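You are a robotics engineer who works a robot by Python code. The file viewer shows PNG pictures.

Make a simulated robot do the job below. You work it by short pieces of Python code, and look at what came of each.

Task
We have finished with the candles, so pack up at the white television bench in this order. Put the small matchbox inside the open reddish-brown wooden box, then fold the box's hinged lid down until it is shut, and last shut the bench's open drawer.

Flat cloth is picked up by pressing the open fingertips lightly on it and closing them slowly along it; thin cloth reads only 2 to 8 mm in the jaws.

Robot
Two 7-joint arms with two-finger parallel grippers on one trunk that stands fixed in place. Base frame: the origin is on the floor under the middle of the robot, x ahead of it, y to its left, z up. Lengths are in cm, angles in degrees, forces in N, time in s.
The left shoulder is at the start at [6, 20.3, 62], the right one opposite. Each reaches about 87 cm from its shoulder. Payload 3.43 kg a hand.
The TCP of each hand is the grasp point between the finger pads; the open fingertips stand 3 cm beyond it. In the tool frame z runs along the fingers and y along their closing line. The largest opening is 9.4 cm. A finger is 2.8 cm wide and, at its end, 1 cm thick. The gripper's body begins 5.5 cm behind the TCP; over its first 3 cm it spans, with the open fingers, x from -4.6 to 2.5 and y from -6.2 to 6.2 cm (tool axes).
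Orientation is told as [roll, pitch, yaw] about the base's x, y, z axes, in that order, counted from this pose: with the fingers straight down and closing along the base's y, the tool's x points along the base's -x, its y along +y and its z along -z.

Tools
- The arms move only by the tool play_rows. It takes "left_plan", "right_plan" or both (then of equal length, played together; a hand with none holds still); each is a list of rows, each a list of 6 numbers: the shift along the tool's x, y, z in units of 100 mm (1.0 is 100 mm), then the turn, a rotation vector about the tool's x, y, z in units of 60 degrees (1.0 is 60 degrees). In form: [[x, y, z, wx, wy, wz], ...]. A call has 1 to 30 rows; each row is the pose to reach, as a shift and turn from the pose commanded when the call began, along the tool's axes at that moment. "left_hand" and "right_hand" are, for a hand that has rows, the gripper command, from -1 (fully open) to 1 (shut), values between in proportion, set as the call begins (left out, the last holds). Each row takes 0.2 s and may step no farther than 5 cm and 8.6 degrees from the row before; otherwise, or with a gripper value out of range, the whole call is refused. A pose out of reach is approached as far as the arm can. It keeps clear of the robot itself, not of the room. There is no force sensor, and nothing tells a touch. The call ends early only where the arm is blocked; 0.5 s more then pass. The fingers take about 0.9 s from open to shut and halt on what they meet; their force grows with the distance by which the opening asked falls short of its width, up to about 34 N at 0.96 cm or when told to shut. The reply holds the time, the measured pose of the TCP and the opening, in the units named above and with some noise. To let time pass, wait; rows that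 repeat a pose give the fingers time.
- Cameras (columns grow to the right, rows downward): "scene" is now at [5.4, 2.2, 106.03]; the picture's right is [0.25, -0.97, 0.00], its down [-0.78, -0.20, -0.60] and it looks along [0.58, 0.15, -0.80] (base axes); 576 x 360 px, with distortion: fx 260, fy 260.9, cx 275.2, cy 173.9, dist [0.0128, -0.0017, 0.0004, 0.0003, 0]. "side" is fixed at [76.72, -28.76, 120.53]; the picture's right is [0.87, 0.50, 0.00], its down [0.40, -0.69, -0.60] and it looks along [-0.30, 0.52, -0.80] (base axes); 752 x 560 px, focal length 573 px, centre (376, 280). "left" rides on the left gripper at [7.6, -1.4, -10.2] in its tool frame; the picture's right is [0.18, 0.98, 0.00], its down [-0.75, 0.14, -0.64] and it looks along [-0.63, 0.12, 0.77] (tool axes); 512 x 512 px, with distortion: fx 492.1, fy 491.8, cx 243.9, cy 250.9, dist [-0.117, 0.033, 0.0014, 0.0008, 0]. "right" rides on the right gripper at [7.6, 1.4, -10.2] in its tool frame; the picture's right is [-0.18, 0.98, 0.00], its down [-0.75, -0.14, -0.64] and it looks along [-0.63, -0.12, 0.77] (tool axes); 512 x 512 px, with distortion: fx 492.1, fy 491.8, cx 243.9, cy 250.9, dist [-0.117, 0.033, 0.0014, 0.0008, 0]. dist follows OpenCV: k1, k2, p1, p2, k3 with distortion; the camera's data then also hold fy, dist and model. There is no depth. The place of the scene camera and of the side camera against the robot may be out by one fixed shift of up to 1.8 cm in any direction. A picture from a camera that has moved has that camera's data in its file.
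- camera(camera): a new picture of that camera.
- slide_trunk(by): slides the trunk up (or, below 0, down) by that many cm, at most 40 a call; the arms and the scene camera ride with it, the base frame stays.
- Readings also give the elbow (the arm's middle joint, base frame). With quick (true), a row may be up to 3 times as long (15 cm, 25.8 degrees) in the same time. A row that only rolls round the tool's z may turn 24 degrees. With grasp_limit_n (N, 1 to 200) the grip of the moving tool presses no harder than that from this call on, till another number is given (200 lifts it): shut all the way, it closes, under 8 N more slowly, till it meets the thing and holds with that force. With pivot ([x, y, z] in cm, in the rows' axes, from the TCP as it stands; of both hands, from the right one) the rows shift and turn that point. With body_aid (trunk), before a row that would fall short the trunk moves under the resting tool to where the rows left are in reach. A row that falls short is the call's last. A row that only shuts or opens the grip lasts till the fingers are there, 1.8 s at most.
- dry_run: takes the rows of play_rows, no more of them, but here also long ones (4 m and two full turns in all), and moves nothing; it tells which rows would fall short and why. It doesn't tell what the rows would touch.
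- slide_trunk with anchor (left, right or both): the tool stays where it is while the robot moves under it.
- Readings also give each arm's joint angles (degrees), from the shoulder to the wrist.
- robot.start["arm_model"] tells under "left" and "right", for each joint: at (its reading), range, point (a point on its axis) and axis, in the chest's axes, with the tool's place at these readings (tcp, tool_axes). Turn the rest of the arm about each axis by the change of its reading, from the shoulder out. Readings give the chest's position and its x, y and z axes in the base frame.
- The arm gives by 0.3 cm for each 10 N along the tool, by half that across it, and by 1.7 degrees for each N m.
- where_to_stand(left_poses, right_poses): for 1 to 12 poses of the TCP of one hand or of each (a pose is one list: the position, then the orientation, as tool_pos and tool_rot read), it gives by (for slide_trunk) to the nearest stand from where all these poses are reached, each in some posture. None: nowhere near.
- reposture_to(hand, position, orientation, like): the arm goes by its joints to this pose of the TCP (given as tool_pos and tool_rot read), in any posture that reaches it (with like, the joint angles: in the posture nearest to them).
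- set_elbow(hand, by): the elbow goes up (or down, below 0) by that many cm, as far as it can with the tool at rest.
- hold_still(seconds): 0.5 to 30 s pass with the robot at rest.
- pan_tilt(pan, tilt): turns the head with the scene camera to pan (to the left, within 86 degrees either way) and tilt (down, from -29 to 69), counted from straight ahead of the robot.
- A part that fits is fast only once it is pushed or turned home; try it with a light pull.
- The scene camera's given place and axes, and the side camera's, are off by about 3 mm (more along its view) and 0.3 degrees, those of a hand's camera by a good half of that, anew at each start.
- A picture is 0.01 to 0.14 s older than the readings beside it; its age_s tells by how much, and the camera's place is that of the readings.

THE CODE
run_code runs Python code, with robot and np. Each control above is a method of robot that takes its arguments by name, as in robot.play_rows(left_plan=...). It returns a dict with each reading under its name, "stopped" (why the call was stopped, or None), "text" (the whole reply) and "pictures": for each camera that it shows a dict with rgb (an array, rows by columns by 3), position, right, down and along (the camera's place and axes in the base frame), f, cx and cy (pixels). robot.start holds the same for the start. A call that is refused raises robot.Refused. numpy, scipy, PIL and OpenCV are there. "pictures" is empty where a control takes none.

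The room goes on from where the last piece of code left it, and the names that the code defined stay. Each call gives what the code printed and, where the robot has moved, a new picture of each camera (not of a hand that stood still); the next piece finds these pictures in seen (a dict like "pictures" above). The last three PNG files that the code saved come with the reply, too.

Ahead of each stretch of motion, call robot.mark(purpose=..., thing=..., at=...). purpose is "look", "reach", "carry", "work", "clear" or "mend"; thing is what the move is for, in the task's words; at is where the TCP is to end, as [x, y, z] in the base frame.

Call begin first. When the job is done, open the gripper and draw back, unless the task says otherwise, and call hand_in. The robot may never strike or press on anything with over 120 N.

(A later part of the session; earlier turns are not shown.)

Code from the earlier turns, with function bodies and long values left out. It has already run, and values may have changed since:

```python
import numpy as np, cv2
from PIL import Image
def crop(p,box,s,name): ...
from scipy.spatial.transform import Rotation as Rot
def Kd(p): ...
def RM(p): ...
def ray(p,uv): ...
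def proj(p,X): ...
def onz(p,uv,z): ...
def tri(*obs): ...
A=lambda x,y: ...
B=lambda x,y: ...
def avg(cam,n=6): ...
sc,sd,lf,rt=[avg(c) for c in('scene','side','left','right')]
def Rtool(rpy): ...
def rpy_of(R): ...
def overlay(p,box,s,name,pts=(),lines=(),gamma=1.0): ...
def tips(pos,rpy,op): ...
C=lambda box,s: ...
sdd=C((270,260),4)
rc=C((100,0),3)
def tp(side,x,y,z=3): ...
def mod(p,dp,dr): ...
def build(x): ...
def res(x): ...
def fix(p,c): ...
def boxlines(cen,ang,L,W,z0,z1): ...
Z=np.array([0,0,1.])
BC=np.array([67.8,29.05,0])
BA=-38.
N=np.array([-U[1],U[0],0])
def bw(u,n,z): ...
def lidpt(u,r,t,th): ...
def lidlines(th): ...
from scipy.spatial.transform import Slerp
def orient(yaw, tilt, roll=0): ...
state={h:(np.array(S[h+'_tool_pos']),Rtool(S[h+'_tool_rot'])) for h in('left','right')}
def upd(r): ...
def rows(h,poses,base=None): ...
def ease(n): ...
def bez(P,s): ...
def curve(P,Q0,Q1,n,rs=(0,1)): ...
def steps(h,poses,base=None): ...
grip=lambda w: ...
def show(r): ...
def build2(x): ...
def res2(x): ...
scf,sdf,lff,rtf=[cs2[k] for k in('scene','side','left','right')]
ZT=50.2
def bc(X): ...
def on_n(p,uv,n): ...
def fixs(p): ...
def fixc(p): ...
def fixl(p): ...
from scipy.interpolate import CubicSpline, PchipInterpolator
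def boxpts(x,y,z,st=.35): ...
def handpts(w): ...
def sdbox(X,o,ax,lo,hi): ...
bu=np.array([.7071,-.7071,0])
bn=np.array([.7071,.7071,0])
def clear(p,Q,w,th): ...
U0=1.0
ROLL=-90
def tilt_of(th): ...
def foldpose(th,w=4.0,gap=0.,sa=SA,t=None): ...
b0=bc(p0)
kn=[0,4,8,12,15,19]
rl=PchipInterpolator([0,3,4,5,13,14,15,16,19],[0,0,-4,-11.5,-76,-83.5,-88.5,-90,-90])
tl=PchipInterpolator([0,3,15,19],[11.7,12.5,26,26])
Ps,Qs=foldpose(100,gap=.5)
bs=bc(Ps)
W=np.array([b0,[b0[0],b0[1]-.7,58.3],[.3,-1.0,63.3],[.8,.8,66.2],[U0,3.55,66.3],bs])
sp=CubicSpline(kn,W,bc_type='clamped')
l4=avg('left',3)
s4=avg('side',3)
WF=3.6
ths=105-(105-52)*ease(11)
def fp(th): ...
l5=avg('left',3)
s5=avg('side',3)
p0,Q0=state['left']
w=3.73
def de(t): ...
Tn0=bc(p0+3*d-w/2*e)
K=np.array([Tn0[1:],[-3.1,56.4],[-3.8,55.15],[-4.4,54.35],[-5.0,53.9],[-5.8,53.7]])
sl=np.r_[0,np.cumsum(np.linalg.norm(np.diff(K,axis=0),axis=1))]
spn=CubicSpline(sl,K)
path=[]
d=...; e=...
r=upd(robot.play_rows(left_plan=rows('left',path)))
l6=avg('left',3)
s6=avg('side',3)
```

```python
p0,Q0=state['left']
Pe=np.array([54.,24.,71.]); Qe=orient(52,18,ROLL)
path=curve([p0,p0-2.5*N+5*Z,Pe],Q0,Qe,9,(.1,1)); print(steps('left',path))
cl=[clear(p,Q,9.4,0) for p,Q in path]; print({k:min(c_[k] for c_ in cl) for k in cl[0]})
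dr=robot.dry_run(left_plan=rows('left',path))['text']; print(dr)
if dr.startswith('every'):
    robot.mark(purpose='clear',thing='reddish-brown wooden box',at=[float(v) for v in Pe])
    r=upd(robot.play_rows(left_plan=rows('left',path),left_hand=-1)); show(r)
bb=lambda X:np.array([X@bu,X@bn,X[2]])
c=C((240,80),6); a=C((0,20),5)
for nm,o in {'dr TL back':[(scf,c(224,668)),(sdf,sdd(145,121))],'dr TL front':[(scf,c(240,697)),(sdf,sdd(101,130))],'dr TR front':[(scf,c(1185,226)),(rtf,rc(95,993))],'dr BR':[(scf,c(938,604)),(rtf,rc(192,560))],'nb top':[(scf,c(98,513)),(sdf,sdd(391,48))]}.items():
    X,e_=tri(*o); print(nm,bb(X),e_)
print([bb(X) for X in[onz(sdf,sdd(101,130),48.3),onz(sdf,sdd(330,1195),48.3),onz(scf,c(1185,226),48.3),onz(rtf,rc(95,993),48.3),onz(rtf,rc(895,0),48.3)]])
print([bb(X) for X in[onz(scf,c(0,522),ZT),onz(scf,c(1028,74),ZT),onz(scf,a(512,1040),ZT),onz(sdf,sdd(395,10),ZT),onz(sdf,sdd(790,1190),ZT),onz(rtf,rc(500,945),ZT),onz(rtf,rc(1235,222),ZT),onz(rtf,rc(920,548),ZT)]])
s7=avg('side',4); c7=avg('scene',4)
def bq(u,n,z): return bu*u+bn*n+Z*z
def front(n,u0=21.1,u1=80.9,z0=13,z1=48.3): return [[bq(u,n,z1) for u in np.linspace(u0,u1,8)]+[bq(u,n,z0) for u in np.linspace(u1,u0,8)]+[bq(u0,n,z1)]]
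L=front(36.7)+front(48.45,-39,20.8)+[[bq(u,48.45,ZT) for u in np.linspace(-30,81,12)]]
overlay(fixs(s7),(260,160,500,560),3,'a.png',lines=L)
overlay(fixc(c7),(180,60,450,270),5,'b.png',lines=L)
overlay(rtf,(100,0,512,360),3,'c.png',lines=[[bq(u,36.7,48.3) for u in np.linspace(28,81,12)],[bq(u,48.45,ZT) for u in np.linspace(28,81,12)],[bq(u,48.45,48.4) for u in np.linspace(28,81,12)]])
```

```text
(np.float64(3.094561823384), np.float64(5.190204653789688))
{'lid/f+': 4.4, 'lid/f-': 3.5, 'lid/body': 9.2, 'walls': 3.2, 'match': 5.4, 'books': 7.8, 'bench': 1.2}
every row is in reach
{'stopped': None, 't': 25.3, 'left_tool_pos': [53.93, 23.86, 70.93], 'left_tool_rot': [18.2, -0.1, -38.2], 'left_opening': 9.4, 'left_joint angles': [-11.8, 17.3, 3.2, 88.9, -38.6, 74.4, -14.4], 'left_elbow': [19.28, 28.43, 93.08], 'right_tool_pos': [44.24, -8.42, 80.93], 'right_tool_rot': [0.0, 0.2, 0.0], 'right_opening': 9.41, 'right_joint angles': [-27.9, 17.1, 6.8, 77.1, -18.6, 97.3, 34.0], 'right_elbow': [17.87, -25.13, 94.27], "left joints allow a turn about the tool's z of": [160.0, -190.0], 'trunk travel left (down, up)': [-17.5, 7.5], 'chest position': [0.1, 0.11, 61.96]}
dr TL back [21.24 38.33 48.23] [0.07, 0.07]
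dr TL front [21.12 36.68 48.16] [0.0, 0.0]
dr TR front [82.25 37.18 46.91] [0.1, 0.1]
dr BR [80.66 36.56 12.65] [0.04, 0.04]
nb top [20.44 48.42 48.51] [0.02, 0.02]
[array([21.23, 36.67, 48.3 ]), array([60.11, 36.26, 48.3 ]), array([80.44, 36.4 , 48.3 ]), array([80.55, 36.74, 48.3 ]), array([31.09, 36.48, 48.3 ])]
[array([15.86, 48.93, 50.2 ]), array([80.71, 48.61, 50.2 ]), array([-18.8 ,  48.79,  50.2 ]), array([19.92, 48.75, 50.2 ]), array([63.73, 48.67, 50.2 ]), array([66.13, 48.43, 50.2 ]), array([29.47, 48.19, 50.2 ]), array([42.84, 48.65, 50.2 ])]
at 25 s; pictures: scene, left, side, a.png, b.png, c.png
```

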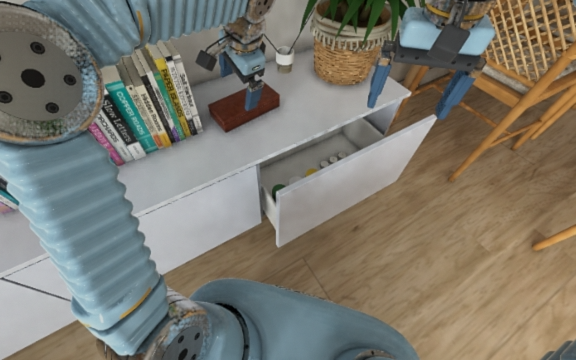

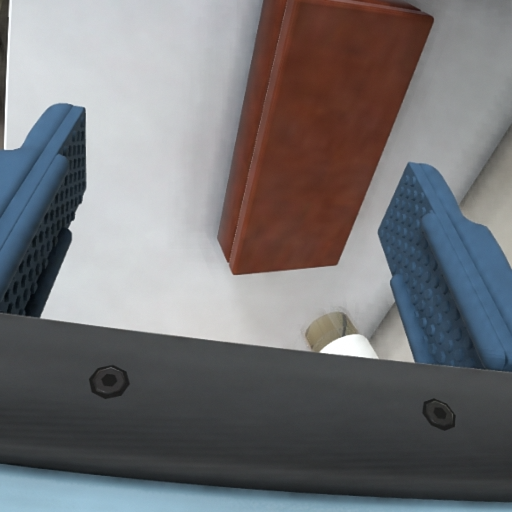

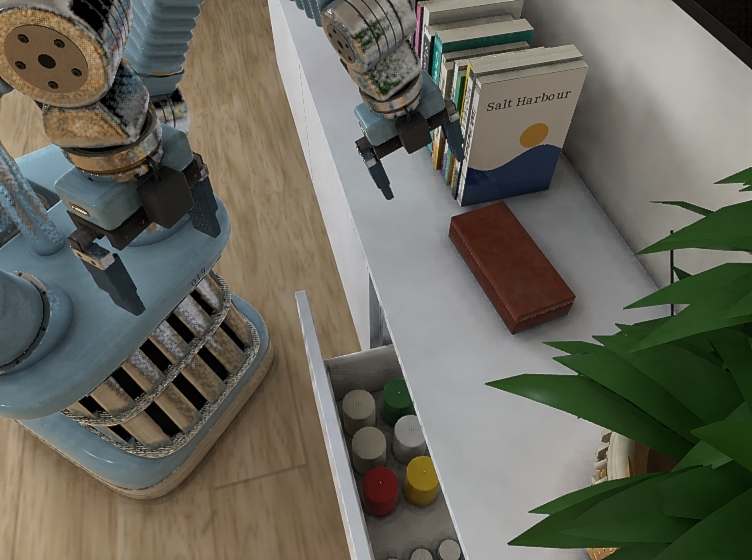

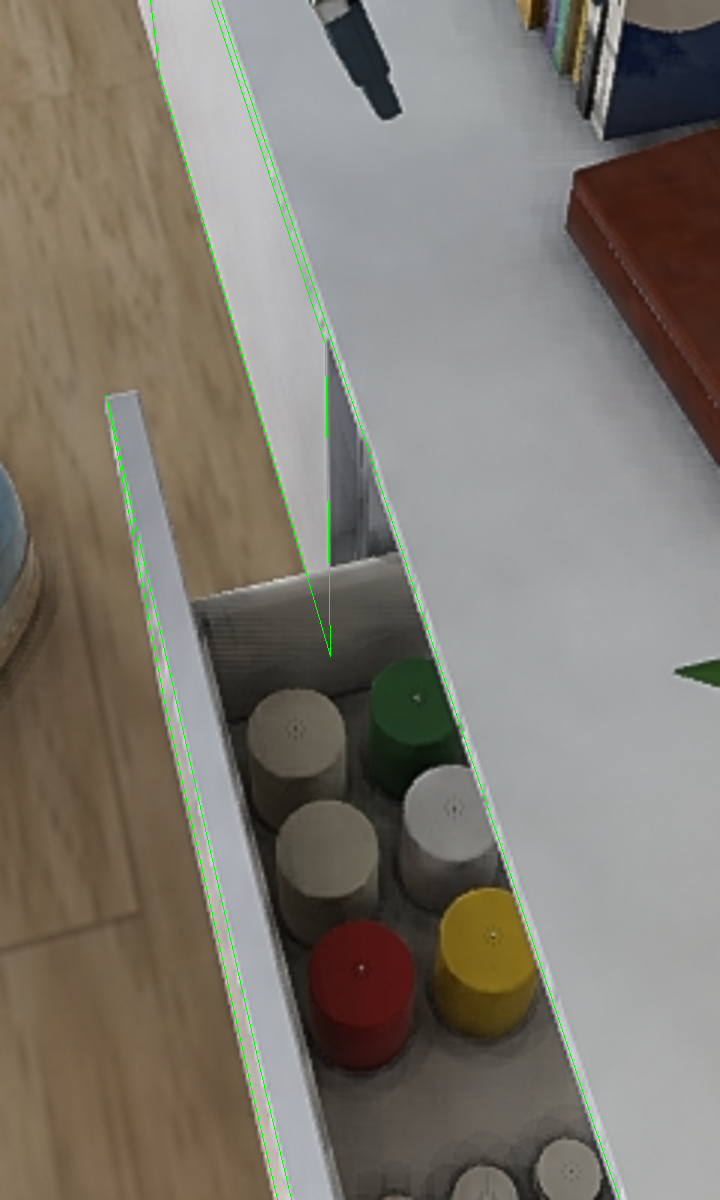

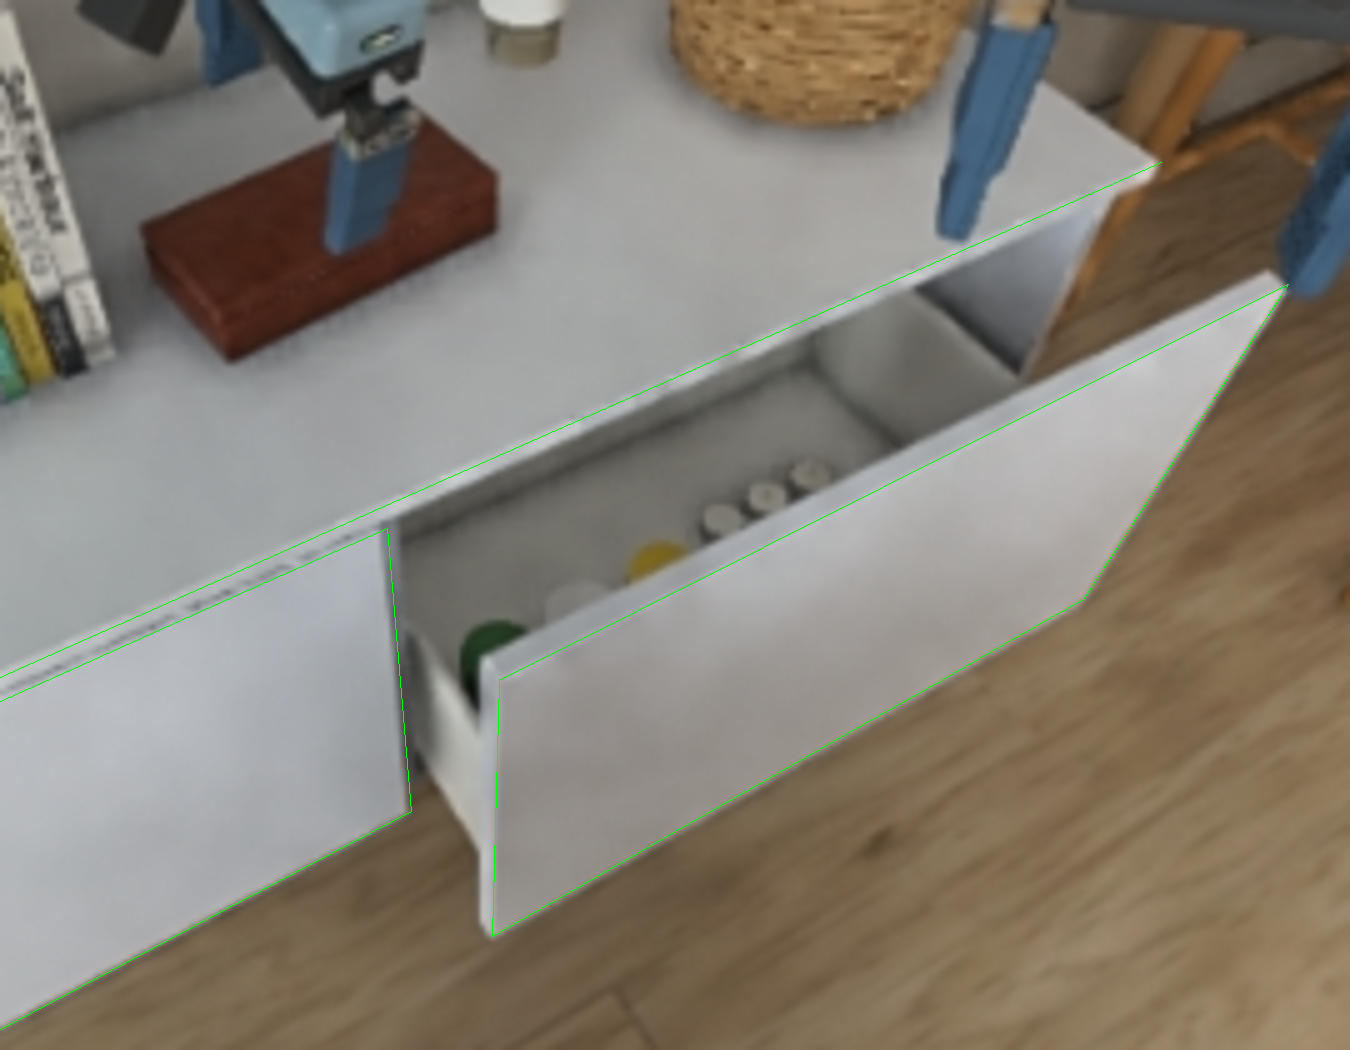

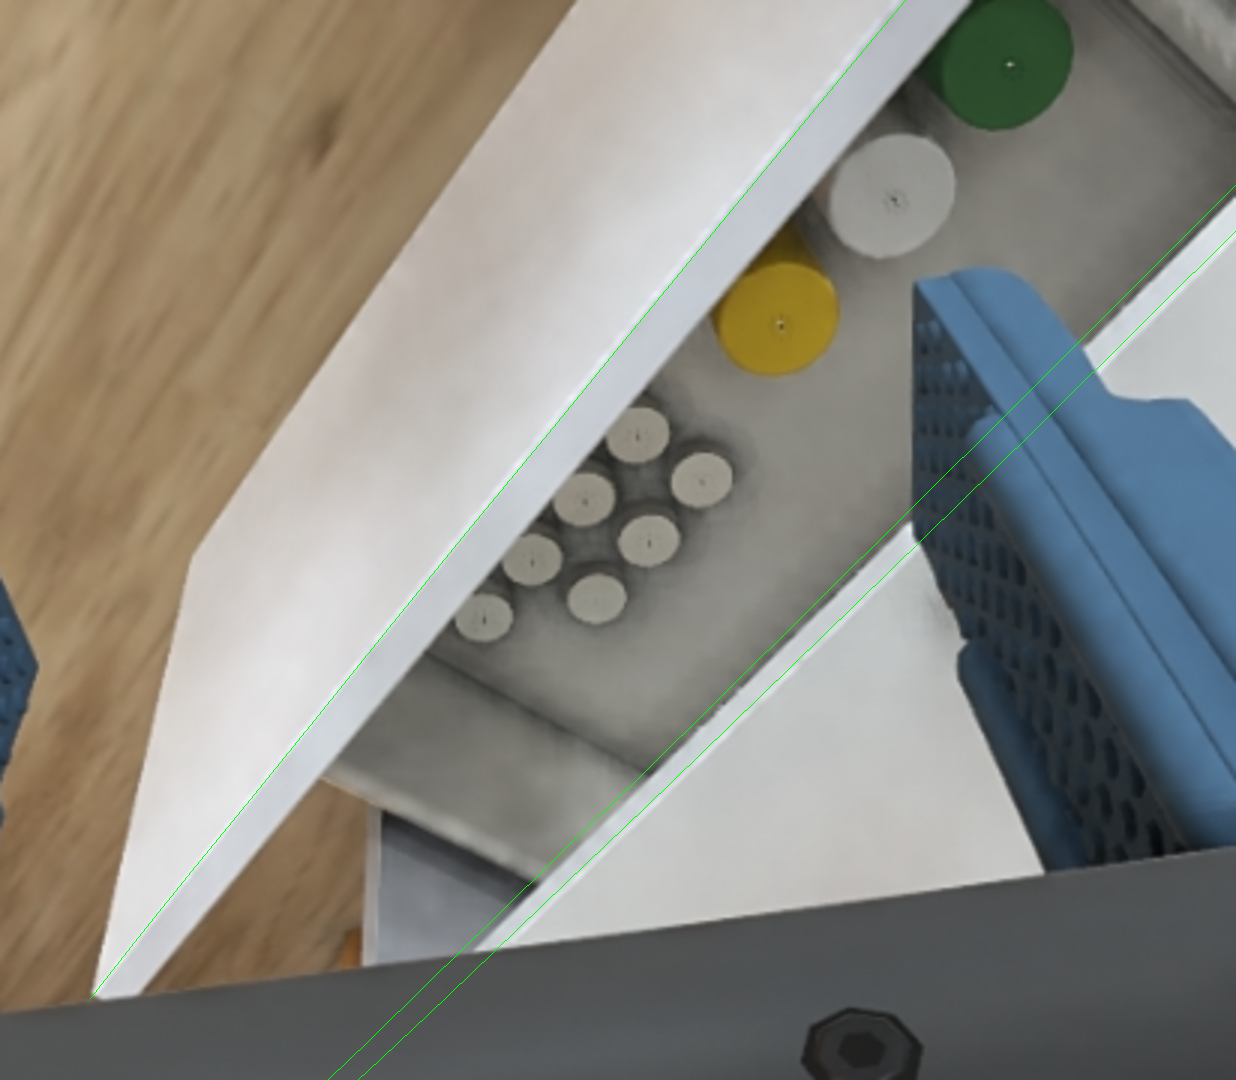

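```python
TD=55.; Qd=orient(45,TD); tipc=np.array([-1.4,0,3.])
print('contact offset',bb(Qd@tipc))
def dpose(n): return bq(49,n,44.5)-Qd@tipc
p0,Q0=state['right']; Pd=dpose(34.3)
path=curve([p0,p0+(Pd-p0)*.4,Pd-2.5*bn+4*Z,Pd],Q0,Qd,15,(0,.97)); print(steps('right',path),Pd)
for p,Q in path: print(bb(p+Q@tipc),bb(p+Q@np.array([11.3,1.4,-10])))
dr=robot.dry_run(right_plan=rows('right',path+[(dpose(n),Qd) for n in(38,42,46,49)]))['text']; print(dr)
st=steps('right',path)
if dr.startswith('every') and st[0]<4.9 and st[1]<8.5:
    robot.mark(purpose='reach',thing="the bench's open drawer",at=[float(v) for v in Pd])
    r=upd(robot.play_rows(right_plan=rows('right',path),right_hand=grip(0.2))); show(r); print(rpy_of(Qd))
```

```text
contact offset [ 0.    3.26 -0.57]
(np.float64(4.004249367256022), np.float64(7.552042495591849)) [ 56.6  -12.7   45.07]
[38.35 26.41 77.55] [28.42 18.24 90.47]
[38.75 26.7  76.43] [28.87 17.91 88.97]
[39.39 27.16 74.63] [29.62 17.38 86.51]
[40.26 27.74 72.24] [30.72 16.71 83.17]
[41.3  28.4  69.37] [32.17 15.96 79.06]
[42.47 29.11 66.16] [33.94 15.23 74.34]
[43.7  29.82 62.75] [35.98 14.62 69.2 ]
[44.92 30.52 59.28] [38.21 14.21 63.89]
[46.07 31.19 55.91] [40.48 14.06 58.66]
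[47.09 31.83 52.76] [42.67 14.17 53.77]
[47.92 32.44 49.97] [44.61 14.52 49.44]
[48.51 33.04 47.67] [46.17 15.05 45.88]
[48.84 33.62 45.95] [47.25 15.66 43.24]
[48.98 34.09 44.86] [47.58 16.16 41.92]
[49.  34.3 44.5] [47.6  16.37 41.55]
every row is in reach
{'stopped': None, 't': 29.2, 'left_tool_pos': [53.96, 23.83, 70.89], 'left_tool_rot': [18.3, 0.1, -38.0], 'left_opening': 9.4, 'left_joint angles': [-11.8, 17.4, 3.2, 88.9, -38.7, 74.5, -14.3], 'left_elbow': [19.49, 28.48, 92.87], 'right_tool_pos': [56.73, -12.78, 45.25], 'right_tool_rot': [-0.3, -55.2, 45.2], 'right_opening': 0.18, 'right_joint angles': [40.5, 45.4, 39.1, 120.5, -24.2, -10.4, -45.3], 'right_elbow': [27.59, -42.05, 77.58], "right joints allow a turn about the tool's z of": [350.0, -190.0], 'trunk travel left (down, up)': [-17.5, 7.5], 'chest position': [0.12, 0.07, 61.96]}
[ -0. -55.  45.]
at 29 s; pictures: scene, right, side
```

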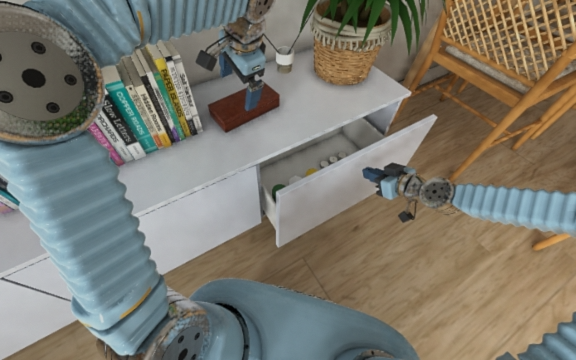

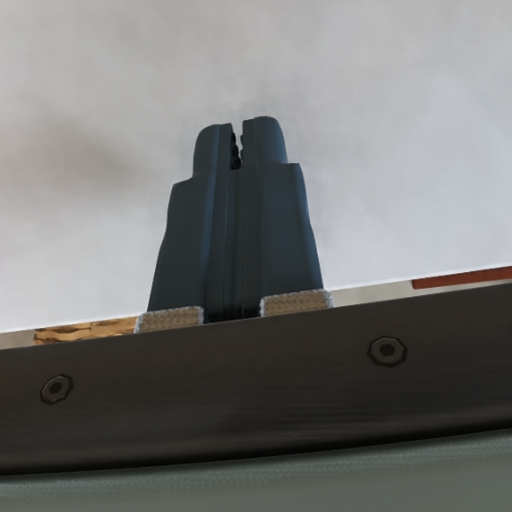

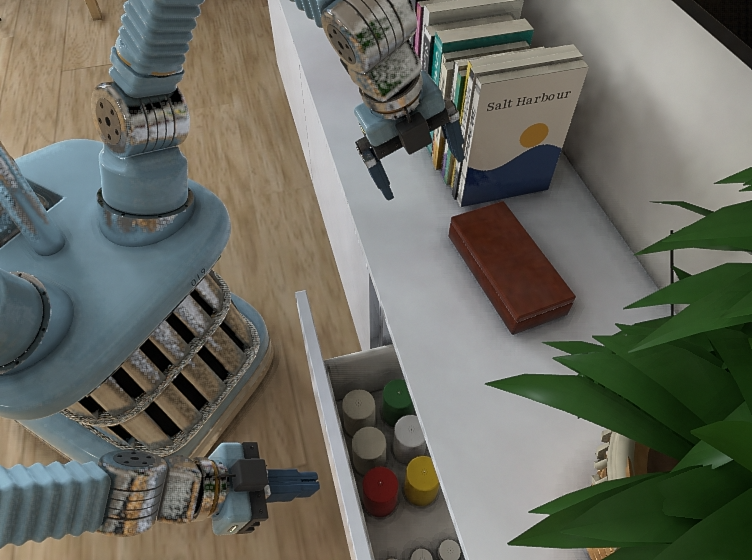

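```python
p0,Q0=state['right']; Pe=dpose(48.6)
n=20; tt=np.arange(n+1)/n; v=np.minimum(1,np.minimum(tt/.2,(1-tt)/.35)); sarr=np.r_[0,np.cumsum((v[1:]+v[:-1])/2)]; sarr/=sarr[-1]
sl=Slerp([0,1],Rot.from_matrix([Q0,Qd]))
pa=p0+Z*(Pe[2]-p0[2])
path=[(p0+(Pe-pa)*s+(pa-p0)*min(1,s/.12),sl(min(1,s/.12)).as_matrix()) for s in sarr[1:]]
print(steps('right',path))
robot.mark(purpose='work',thing="the bench's open drawer",at=[float(v) for v in Pe])
r=upd(robot.play_rows(right_plan=rows('right',path))); show(r); print(Pe,bb(state['right'][0]+state['right'][1]@tipc))
s8=avg('side',4); c8=avg('scene',4); r8=avg('right',4)
overlay(fixs(s8),(330,220,500,560),4,'a.png')
overlay(fixc(c8),(200,70,430,250),5,'b.png')
overlay(r8,(0,0,512,400),2,'c.png')
```

```text
(np.float64(0.9836228967801378), np.float64(0.09610176359885343))
{'stopped': None, 't': 33.4, 'left_tool_pos': [53.95, 23.85, 70.89], 'left_tool_rot': [18.3, 0.1, -38.0], 'left_opening': 9.4, 'left_joint angles': [-11.9, 17.4, 3.2, 89.0, -38.7, 74.5, -14.3], 'left_elbow': [19.32, 28.24, 92.99], 'right_tool_pos': [66.68, -2.56, 45.06], 'right_tool_rot': [0.3, -54.7, 44.7], 'right_opening': 0.18, 'right_joint angles': [15.1, 55.4, 27.5, 97.0, -15.5, -5.3, -42.0], 'right_elbow': [35.24, -31.89, 75.57], "right joints allow a turn about the tool's z of": [350.0, -260.0], 'trunk travel left (down, up)': [-17.5, 7.5], 'chest position': [0.14, 0.09, 61.96]}
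[66.71 -2.59 45.07] [48.96 48.6  44.47]
at 33 s; pictures: scene, right, side, a.png, b.png, c.png
```

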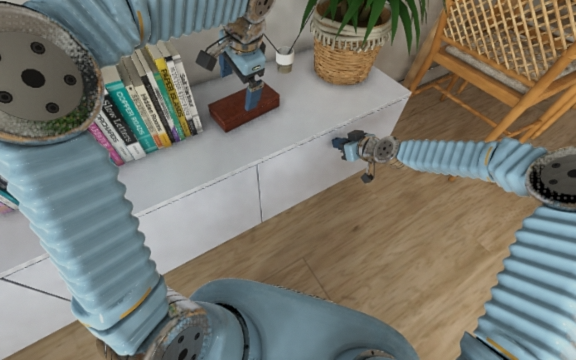

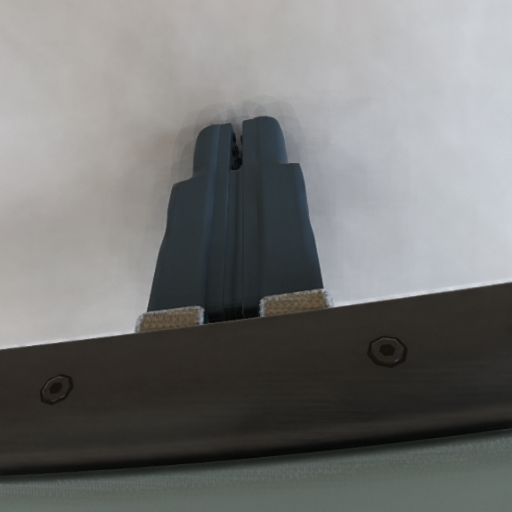

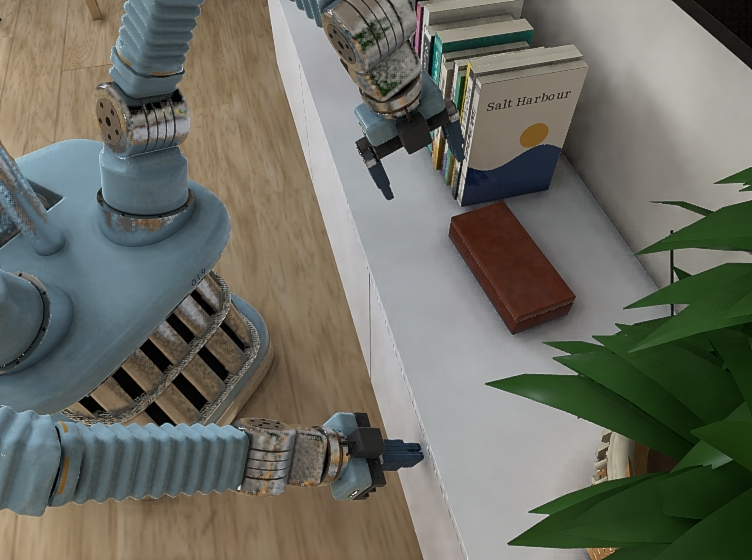

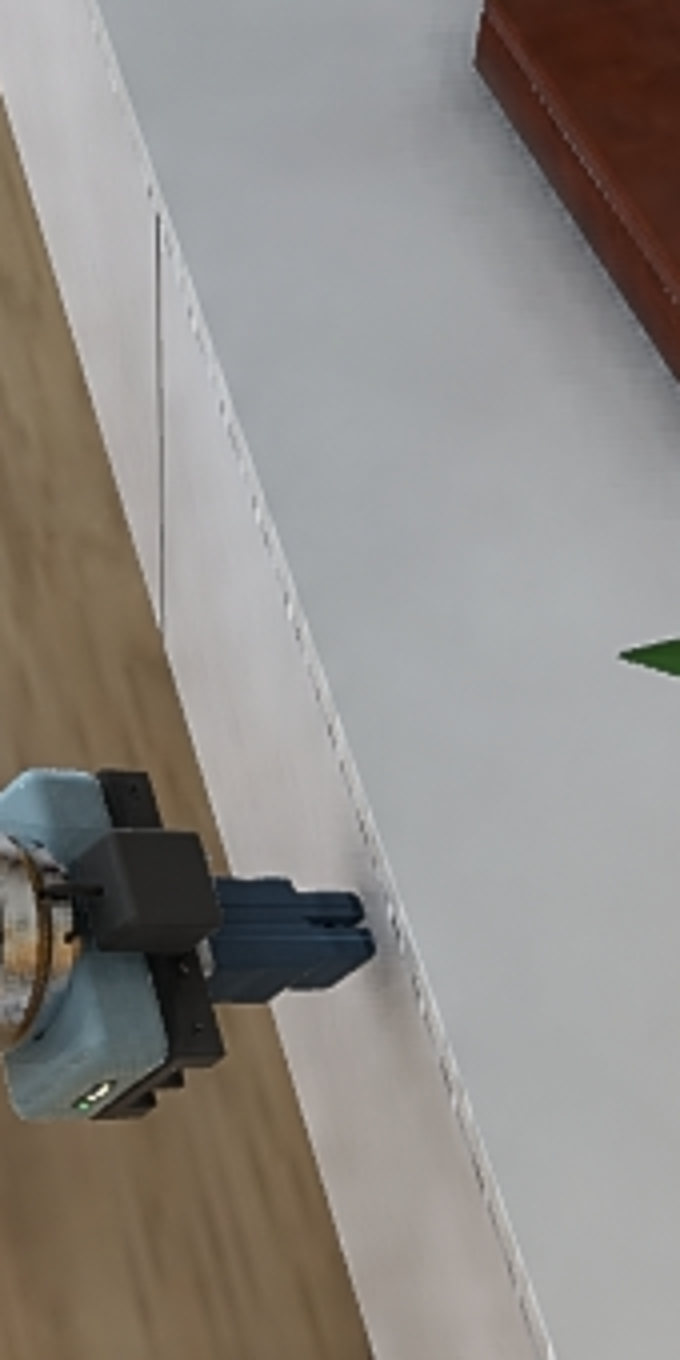

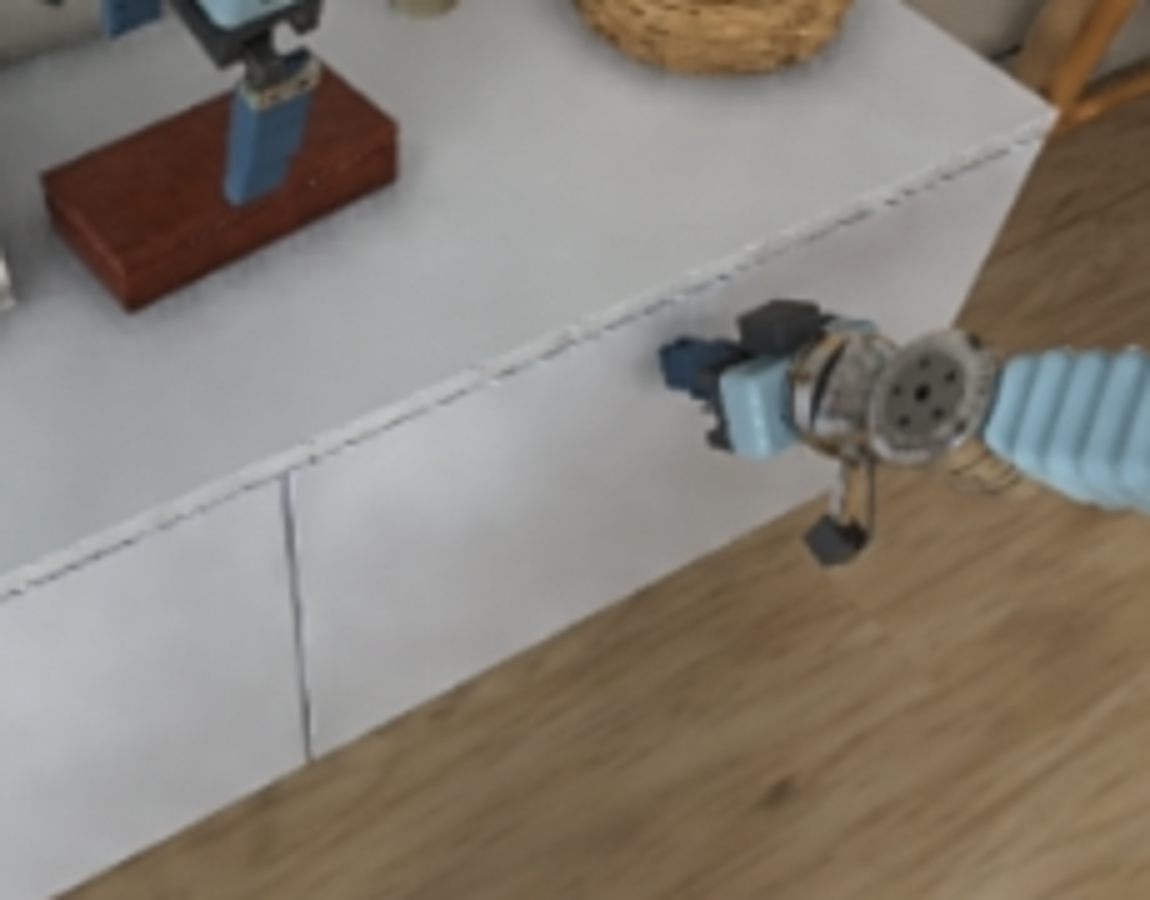

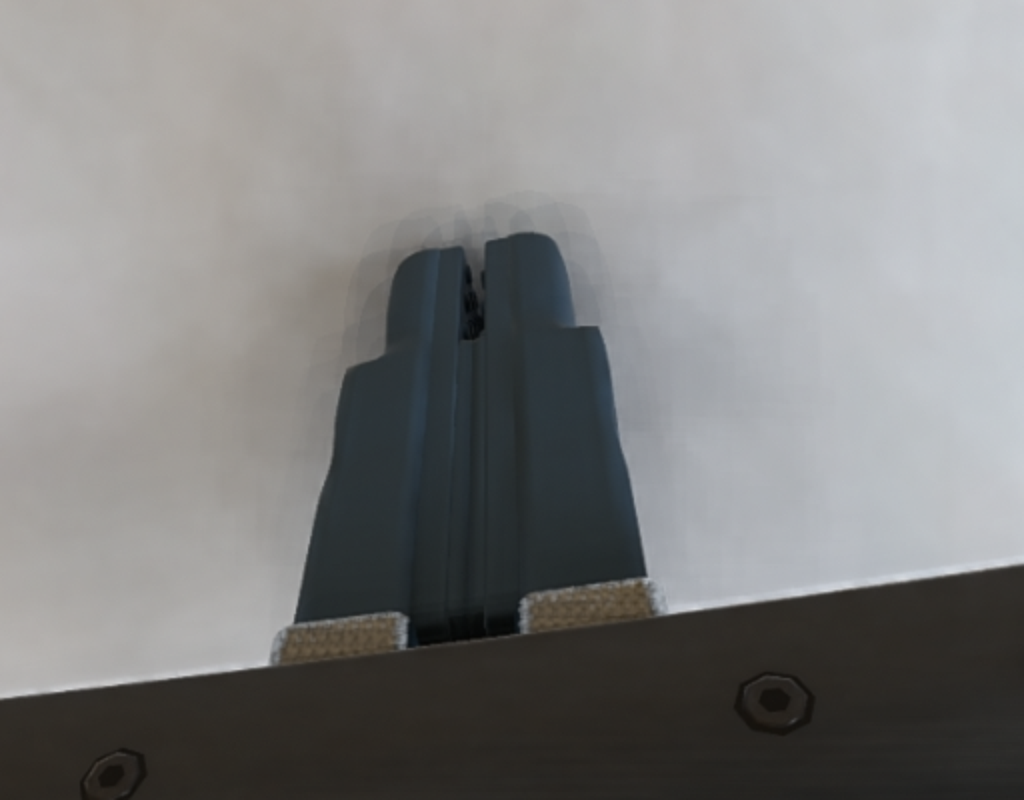

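```python
from scipy.ndimage import map_coordinates
def edge_n(p,u,z=13.):
    ns=np.linspace(45.5,51.5,121); acc=0
    im=p['rgb'].astype(float)[...,2]
    for du in np.linspace(-1.5,1.5,9):
        uv=proj(p,np.array([bq(u+du,n_,z) for n_ in ns])); acc=acc+map_coordinates(im,[uv[:,1],uv[:,0]],order=1)
    lo,hi=acc[:20].mean(),acc[-20:].mean(); i=np.argmax(acc>(lo+hi)/2); return round(ns[i],2)
for nm,p in(('side',fixs(s8)),('scene',fixc(c8))):
    print(nm,[(u,float(edge_n(p,u))) for u in(-10,-2,6,12,17,24,28,32,36,56)])
overlay(fixs(s8),(350,250,410,410),8,'a.png')
```

```text
side [(-10, 48.4), (-2, 48.45), (6, 48.45), (12, 48.45), (17, 48.5), (24, 48.5), (28, 48.45), (32, 48.45), (36, 49.1), (56, 48.55)]
scene [(-10, 48.55), (-2, 48.55), (6, 48.55), (12, 48.5), (17, 48.5), (24, 48.45), (28, 48.5), (32, 48.4), (36, 48.45), (56, 48.4)]
at 33 s; pictures: a.png
```

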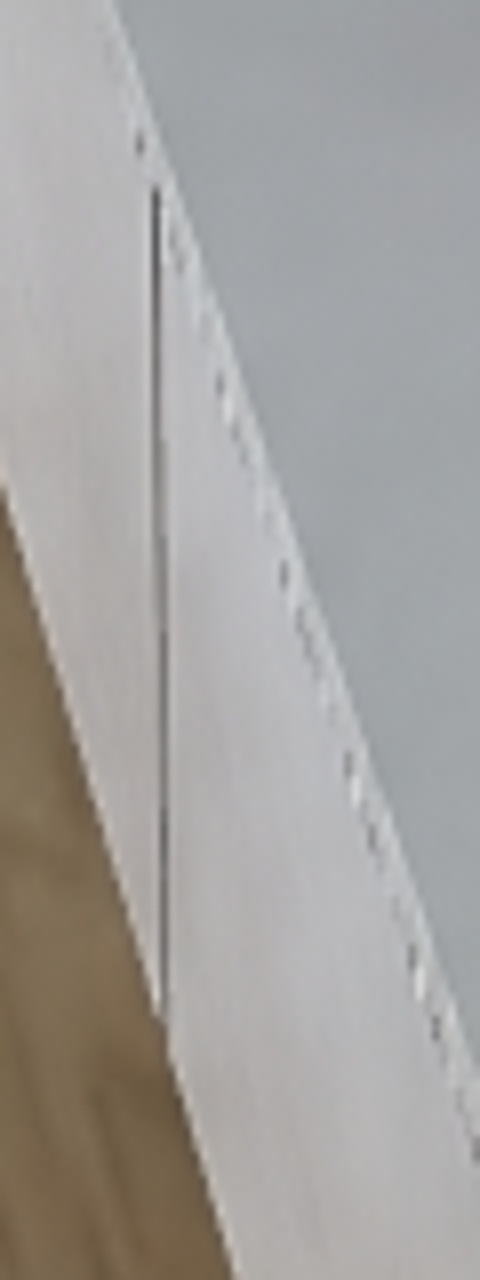

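```python
p0,Q0=state['right']; Pe=p0-12*bn+9*Z; Qe=orient(45,45)
path=curve([p0,p0-7*bn+1.5*Z,Pe],Q0,Qe,7,(.2,1)); print(steps('right',path))
dr=robot.dry_run(right_plan=rows('right',path))['text']; print(dr)
if dr.startswith('every'):
    robot.mark(purpose='clear',thing="the bench's drawer",at=[float(v) for v in Pe])
    r=upd(robot.play_rows(right_plan=rows('right',path),right_hand=-1)); show(r)
s9=avg('side',4); c9=avg('scene',4); l9=avg('left',3)
for nm,p in(('side',fixs(s9)),('scene',fixc(c9))):
    print(nm,[(u,float(edge_n(p,u))) for u in(-10,-2,6,12,17,24,28,32,56)])
Image.fromarray(np.hstack([sd['rgb'][:,300:],s9['rgb'][:,300:]])).save('a.png')
overlay(fixl(l9),(150,0,480,380),3,'b.png',lines=lidlines(0)[1:2],gamma=.7)
```

```text
(np.float64(3.4210815105192904), np.float64(2.698665870120889))
every row is in reach
{'stopped': None, 't': 35.2, 'left_tool_pos': [53.97, 23.83, 70.88], 'left_tool_rot': [18.3, 0.1, -38.0], 'left_opening': 9.4, 'left_joint angles': [-11.8, 17.4, 3.2, 88.9, -38.7, 74.5, -14.3], 'left_elbow': [19.43, 28.09, 92.88], 'right_tool_pos': [58.22, -11.04, 54.08], 'right_tool_rot': [-0.1, -45.4, 45.1], 'right_opening': 9.34, 'right_joint angles': [23.3, 30.5, 31.2, 113.7, -13.0, 8.2, -38.5], 'right_elbow': [24.93, -35.74, 86.4], "right joints allow a turn about the tool's z of": [290.0, -190.0], 'trunk travel left (down, up)': [-17.5, 7.5], 'chest position': [0.12, 0.08, 61.95]}
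side [(-10, 48.4), (-2, 48.4), (6, 48.45), (12, 48.45), (17, 48.5), (24, 48.5), (28, 48.45), (32, 48.5), (56, 48.6)]
scene [(-10, 48.55), (-2, 48.55), (6, 48.55), (12, 48.5), (17, 48.5), (24, 48.45), (28, 48.5), (32, 48.4), (56, 48.45)]
at 35 s; pictures: scene, right, side, a.png, b.png
```

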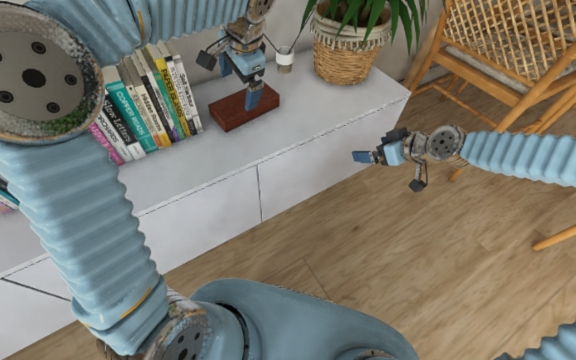

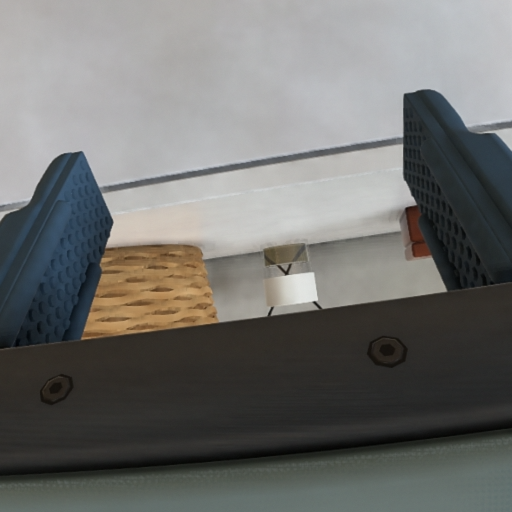

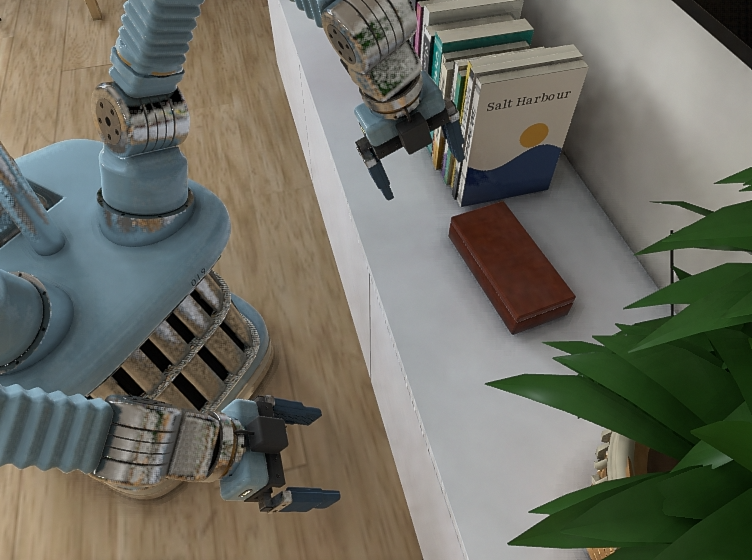

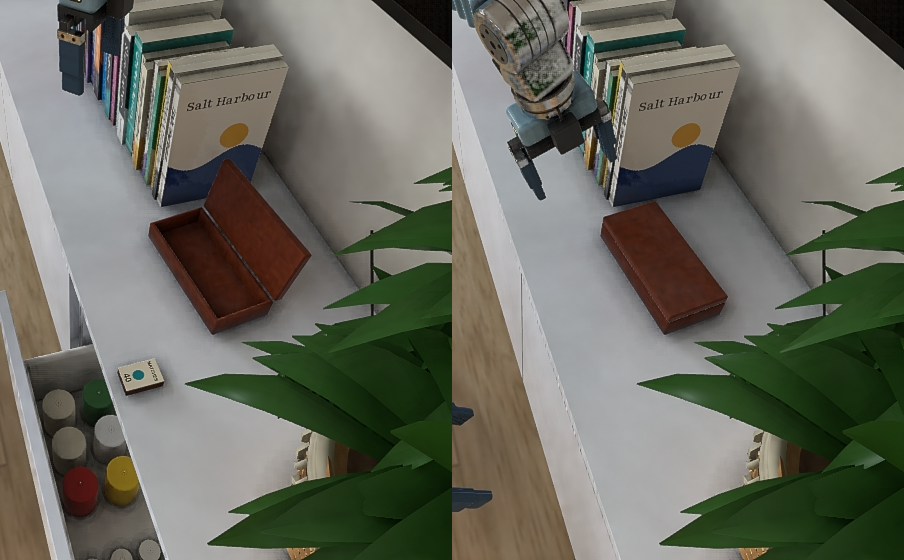

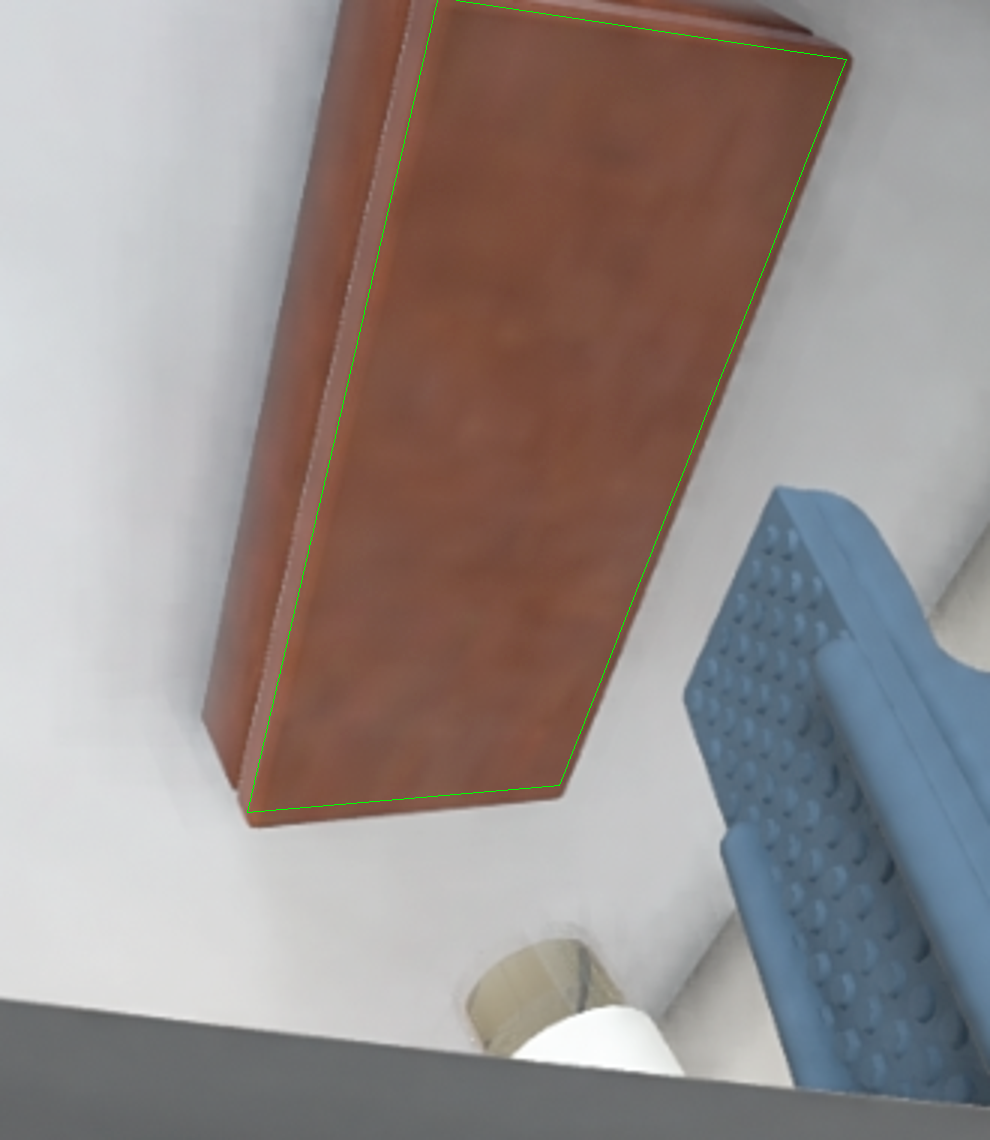

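Request:
hand_in()

```text
Handed in.
```

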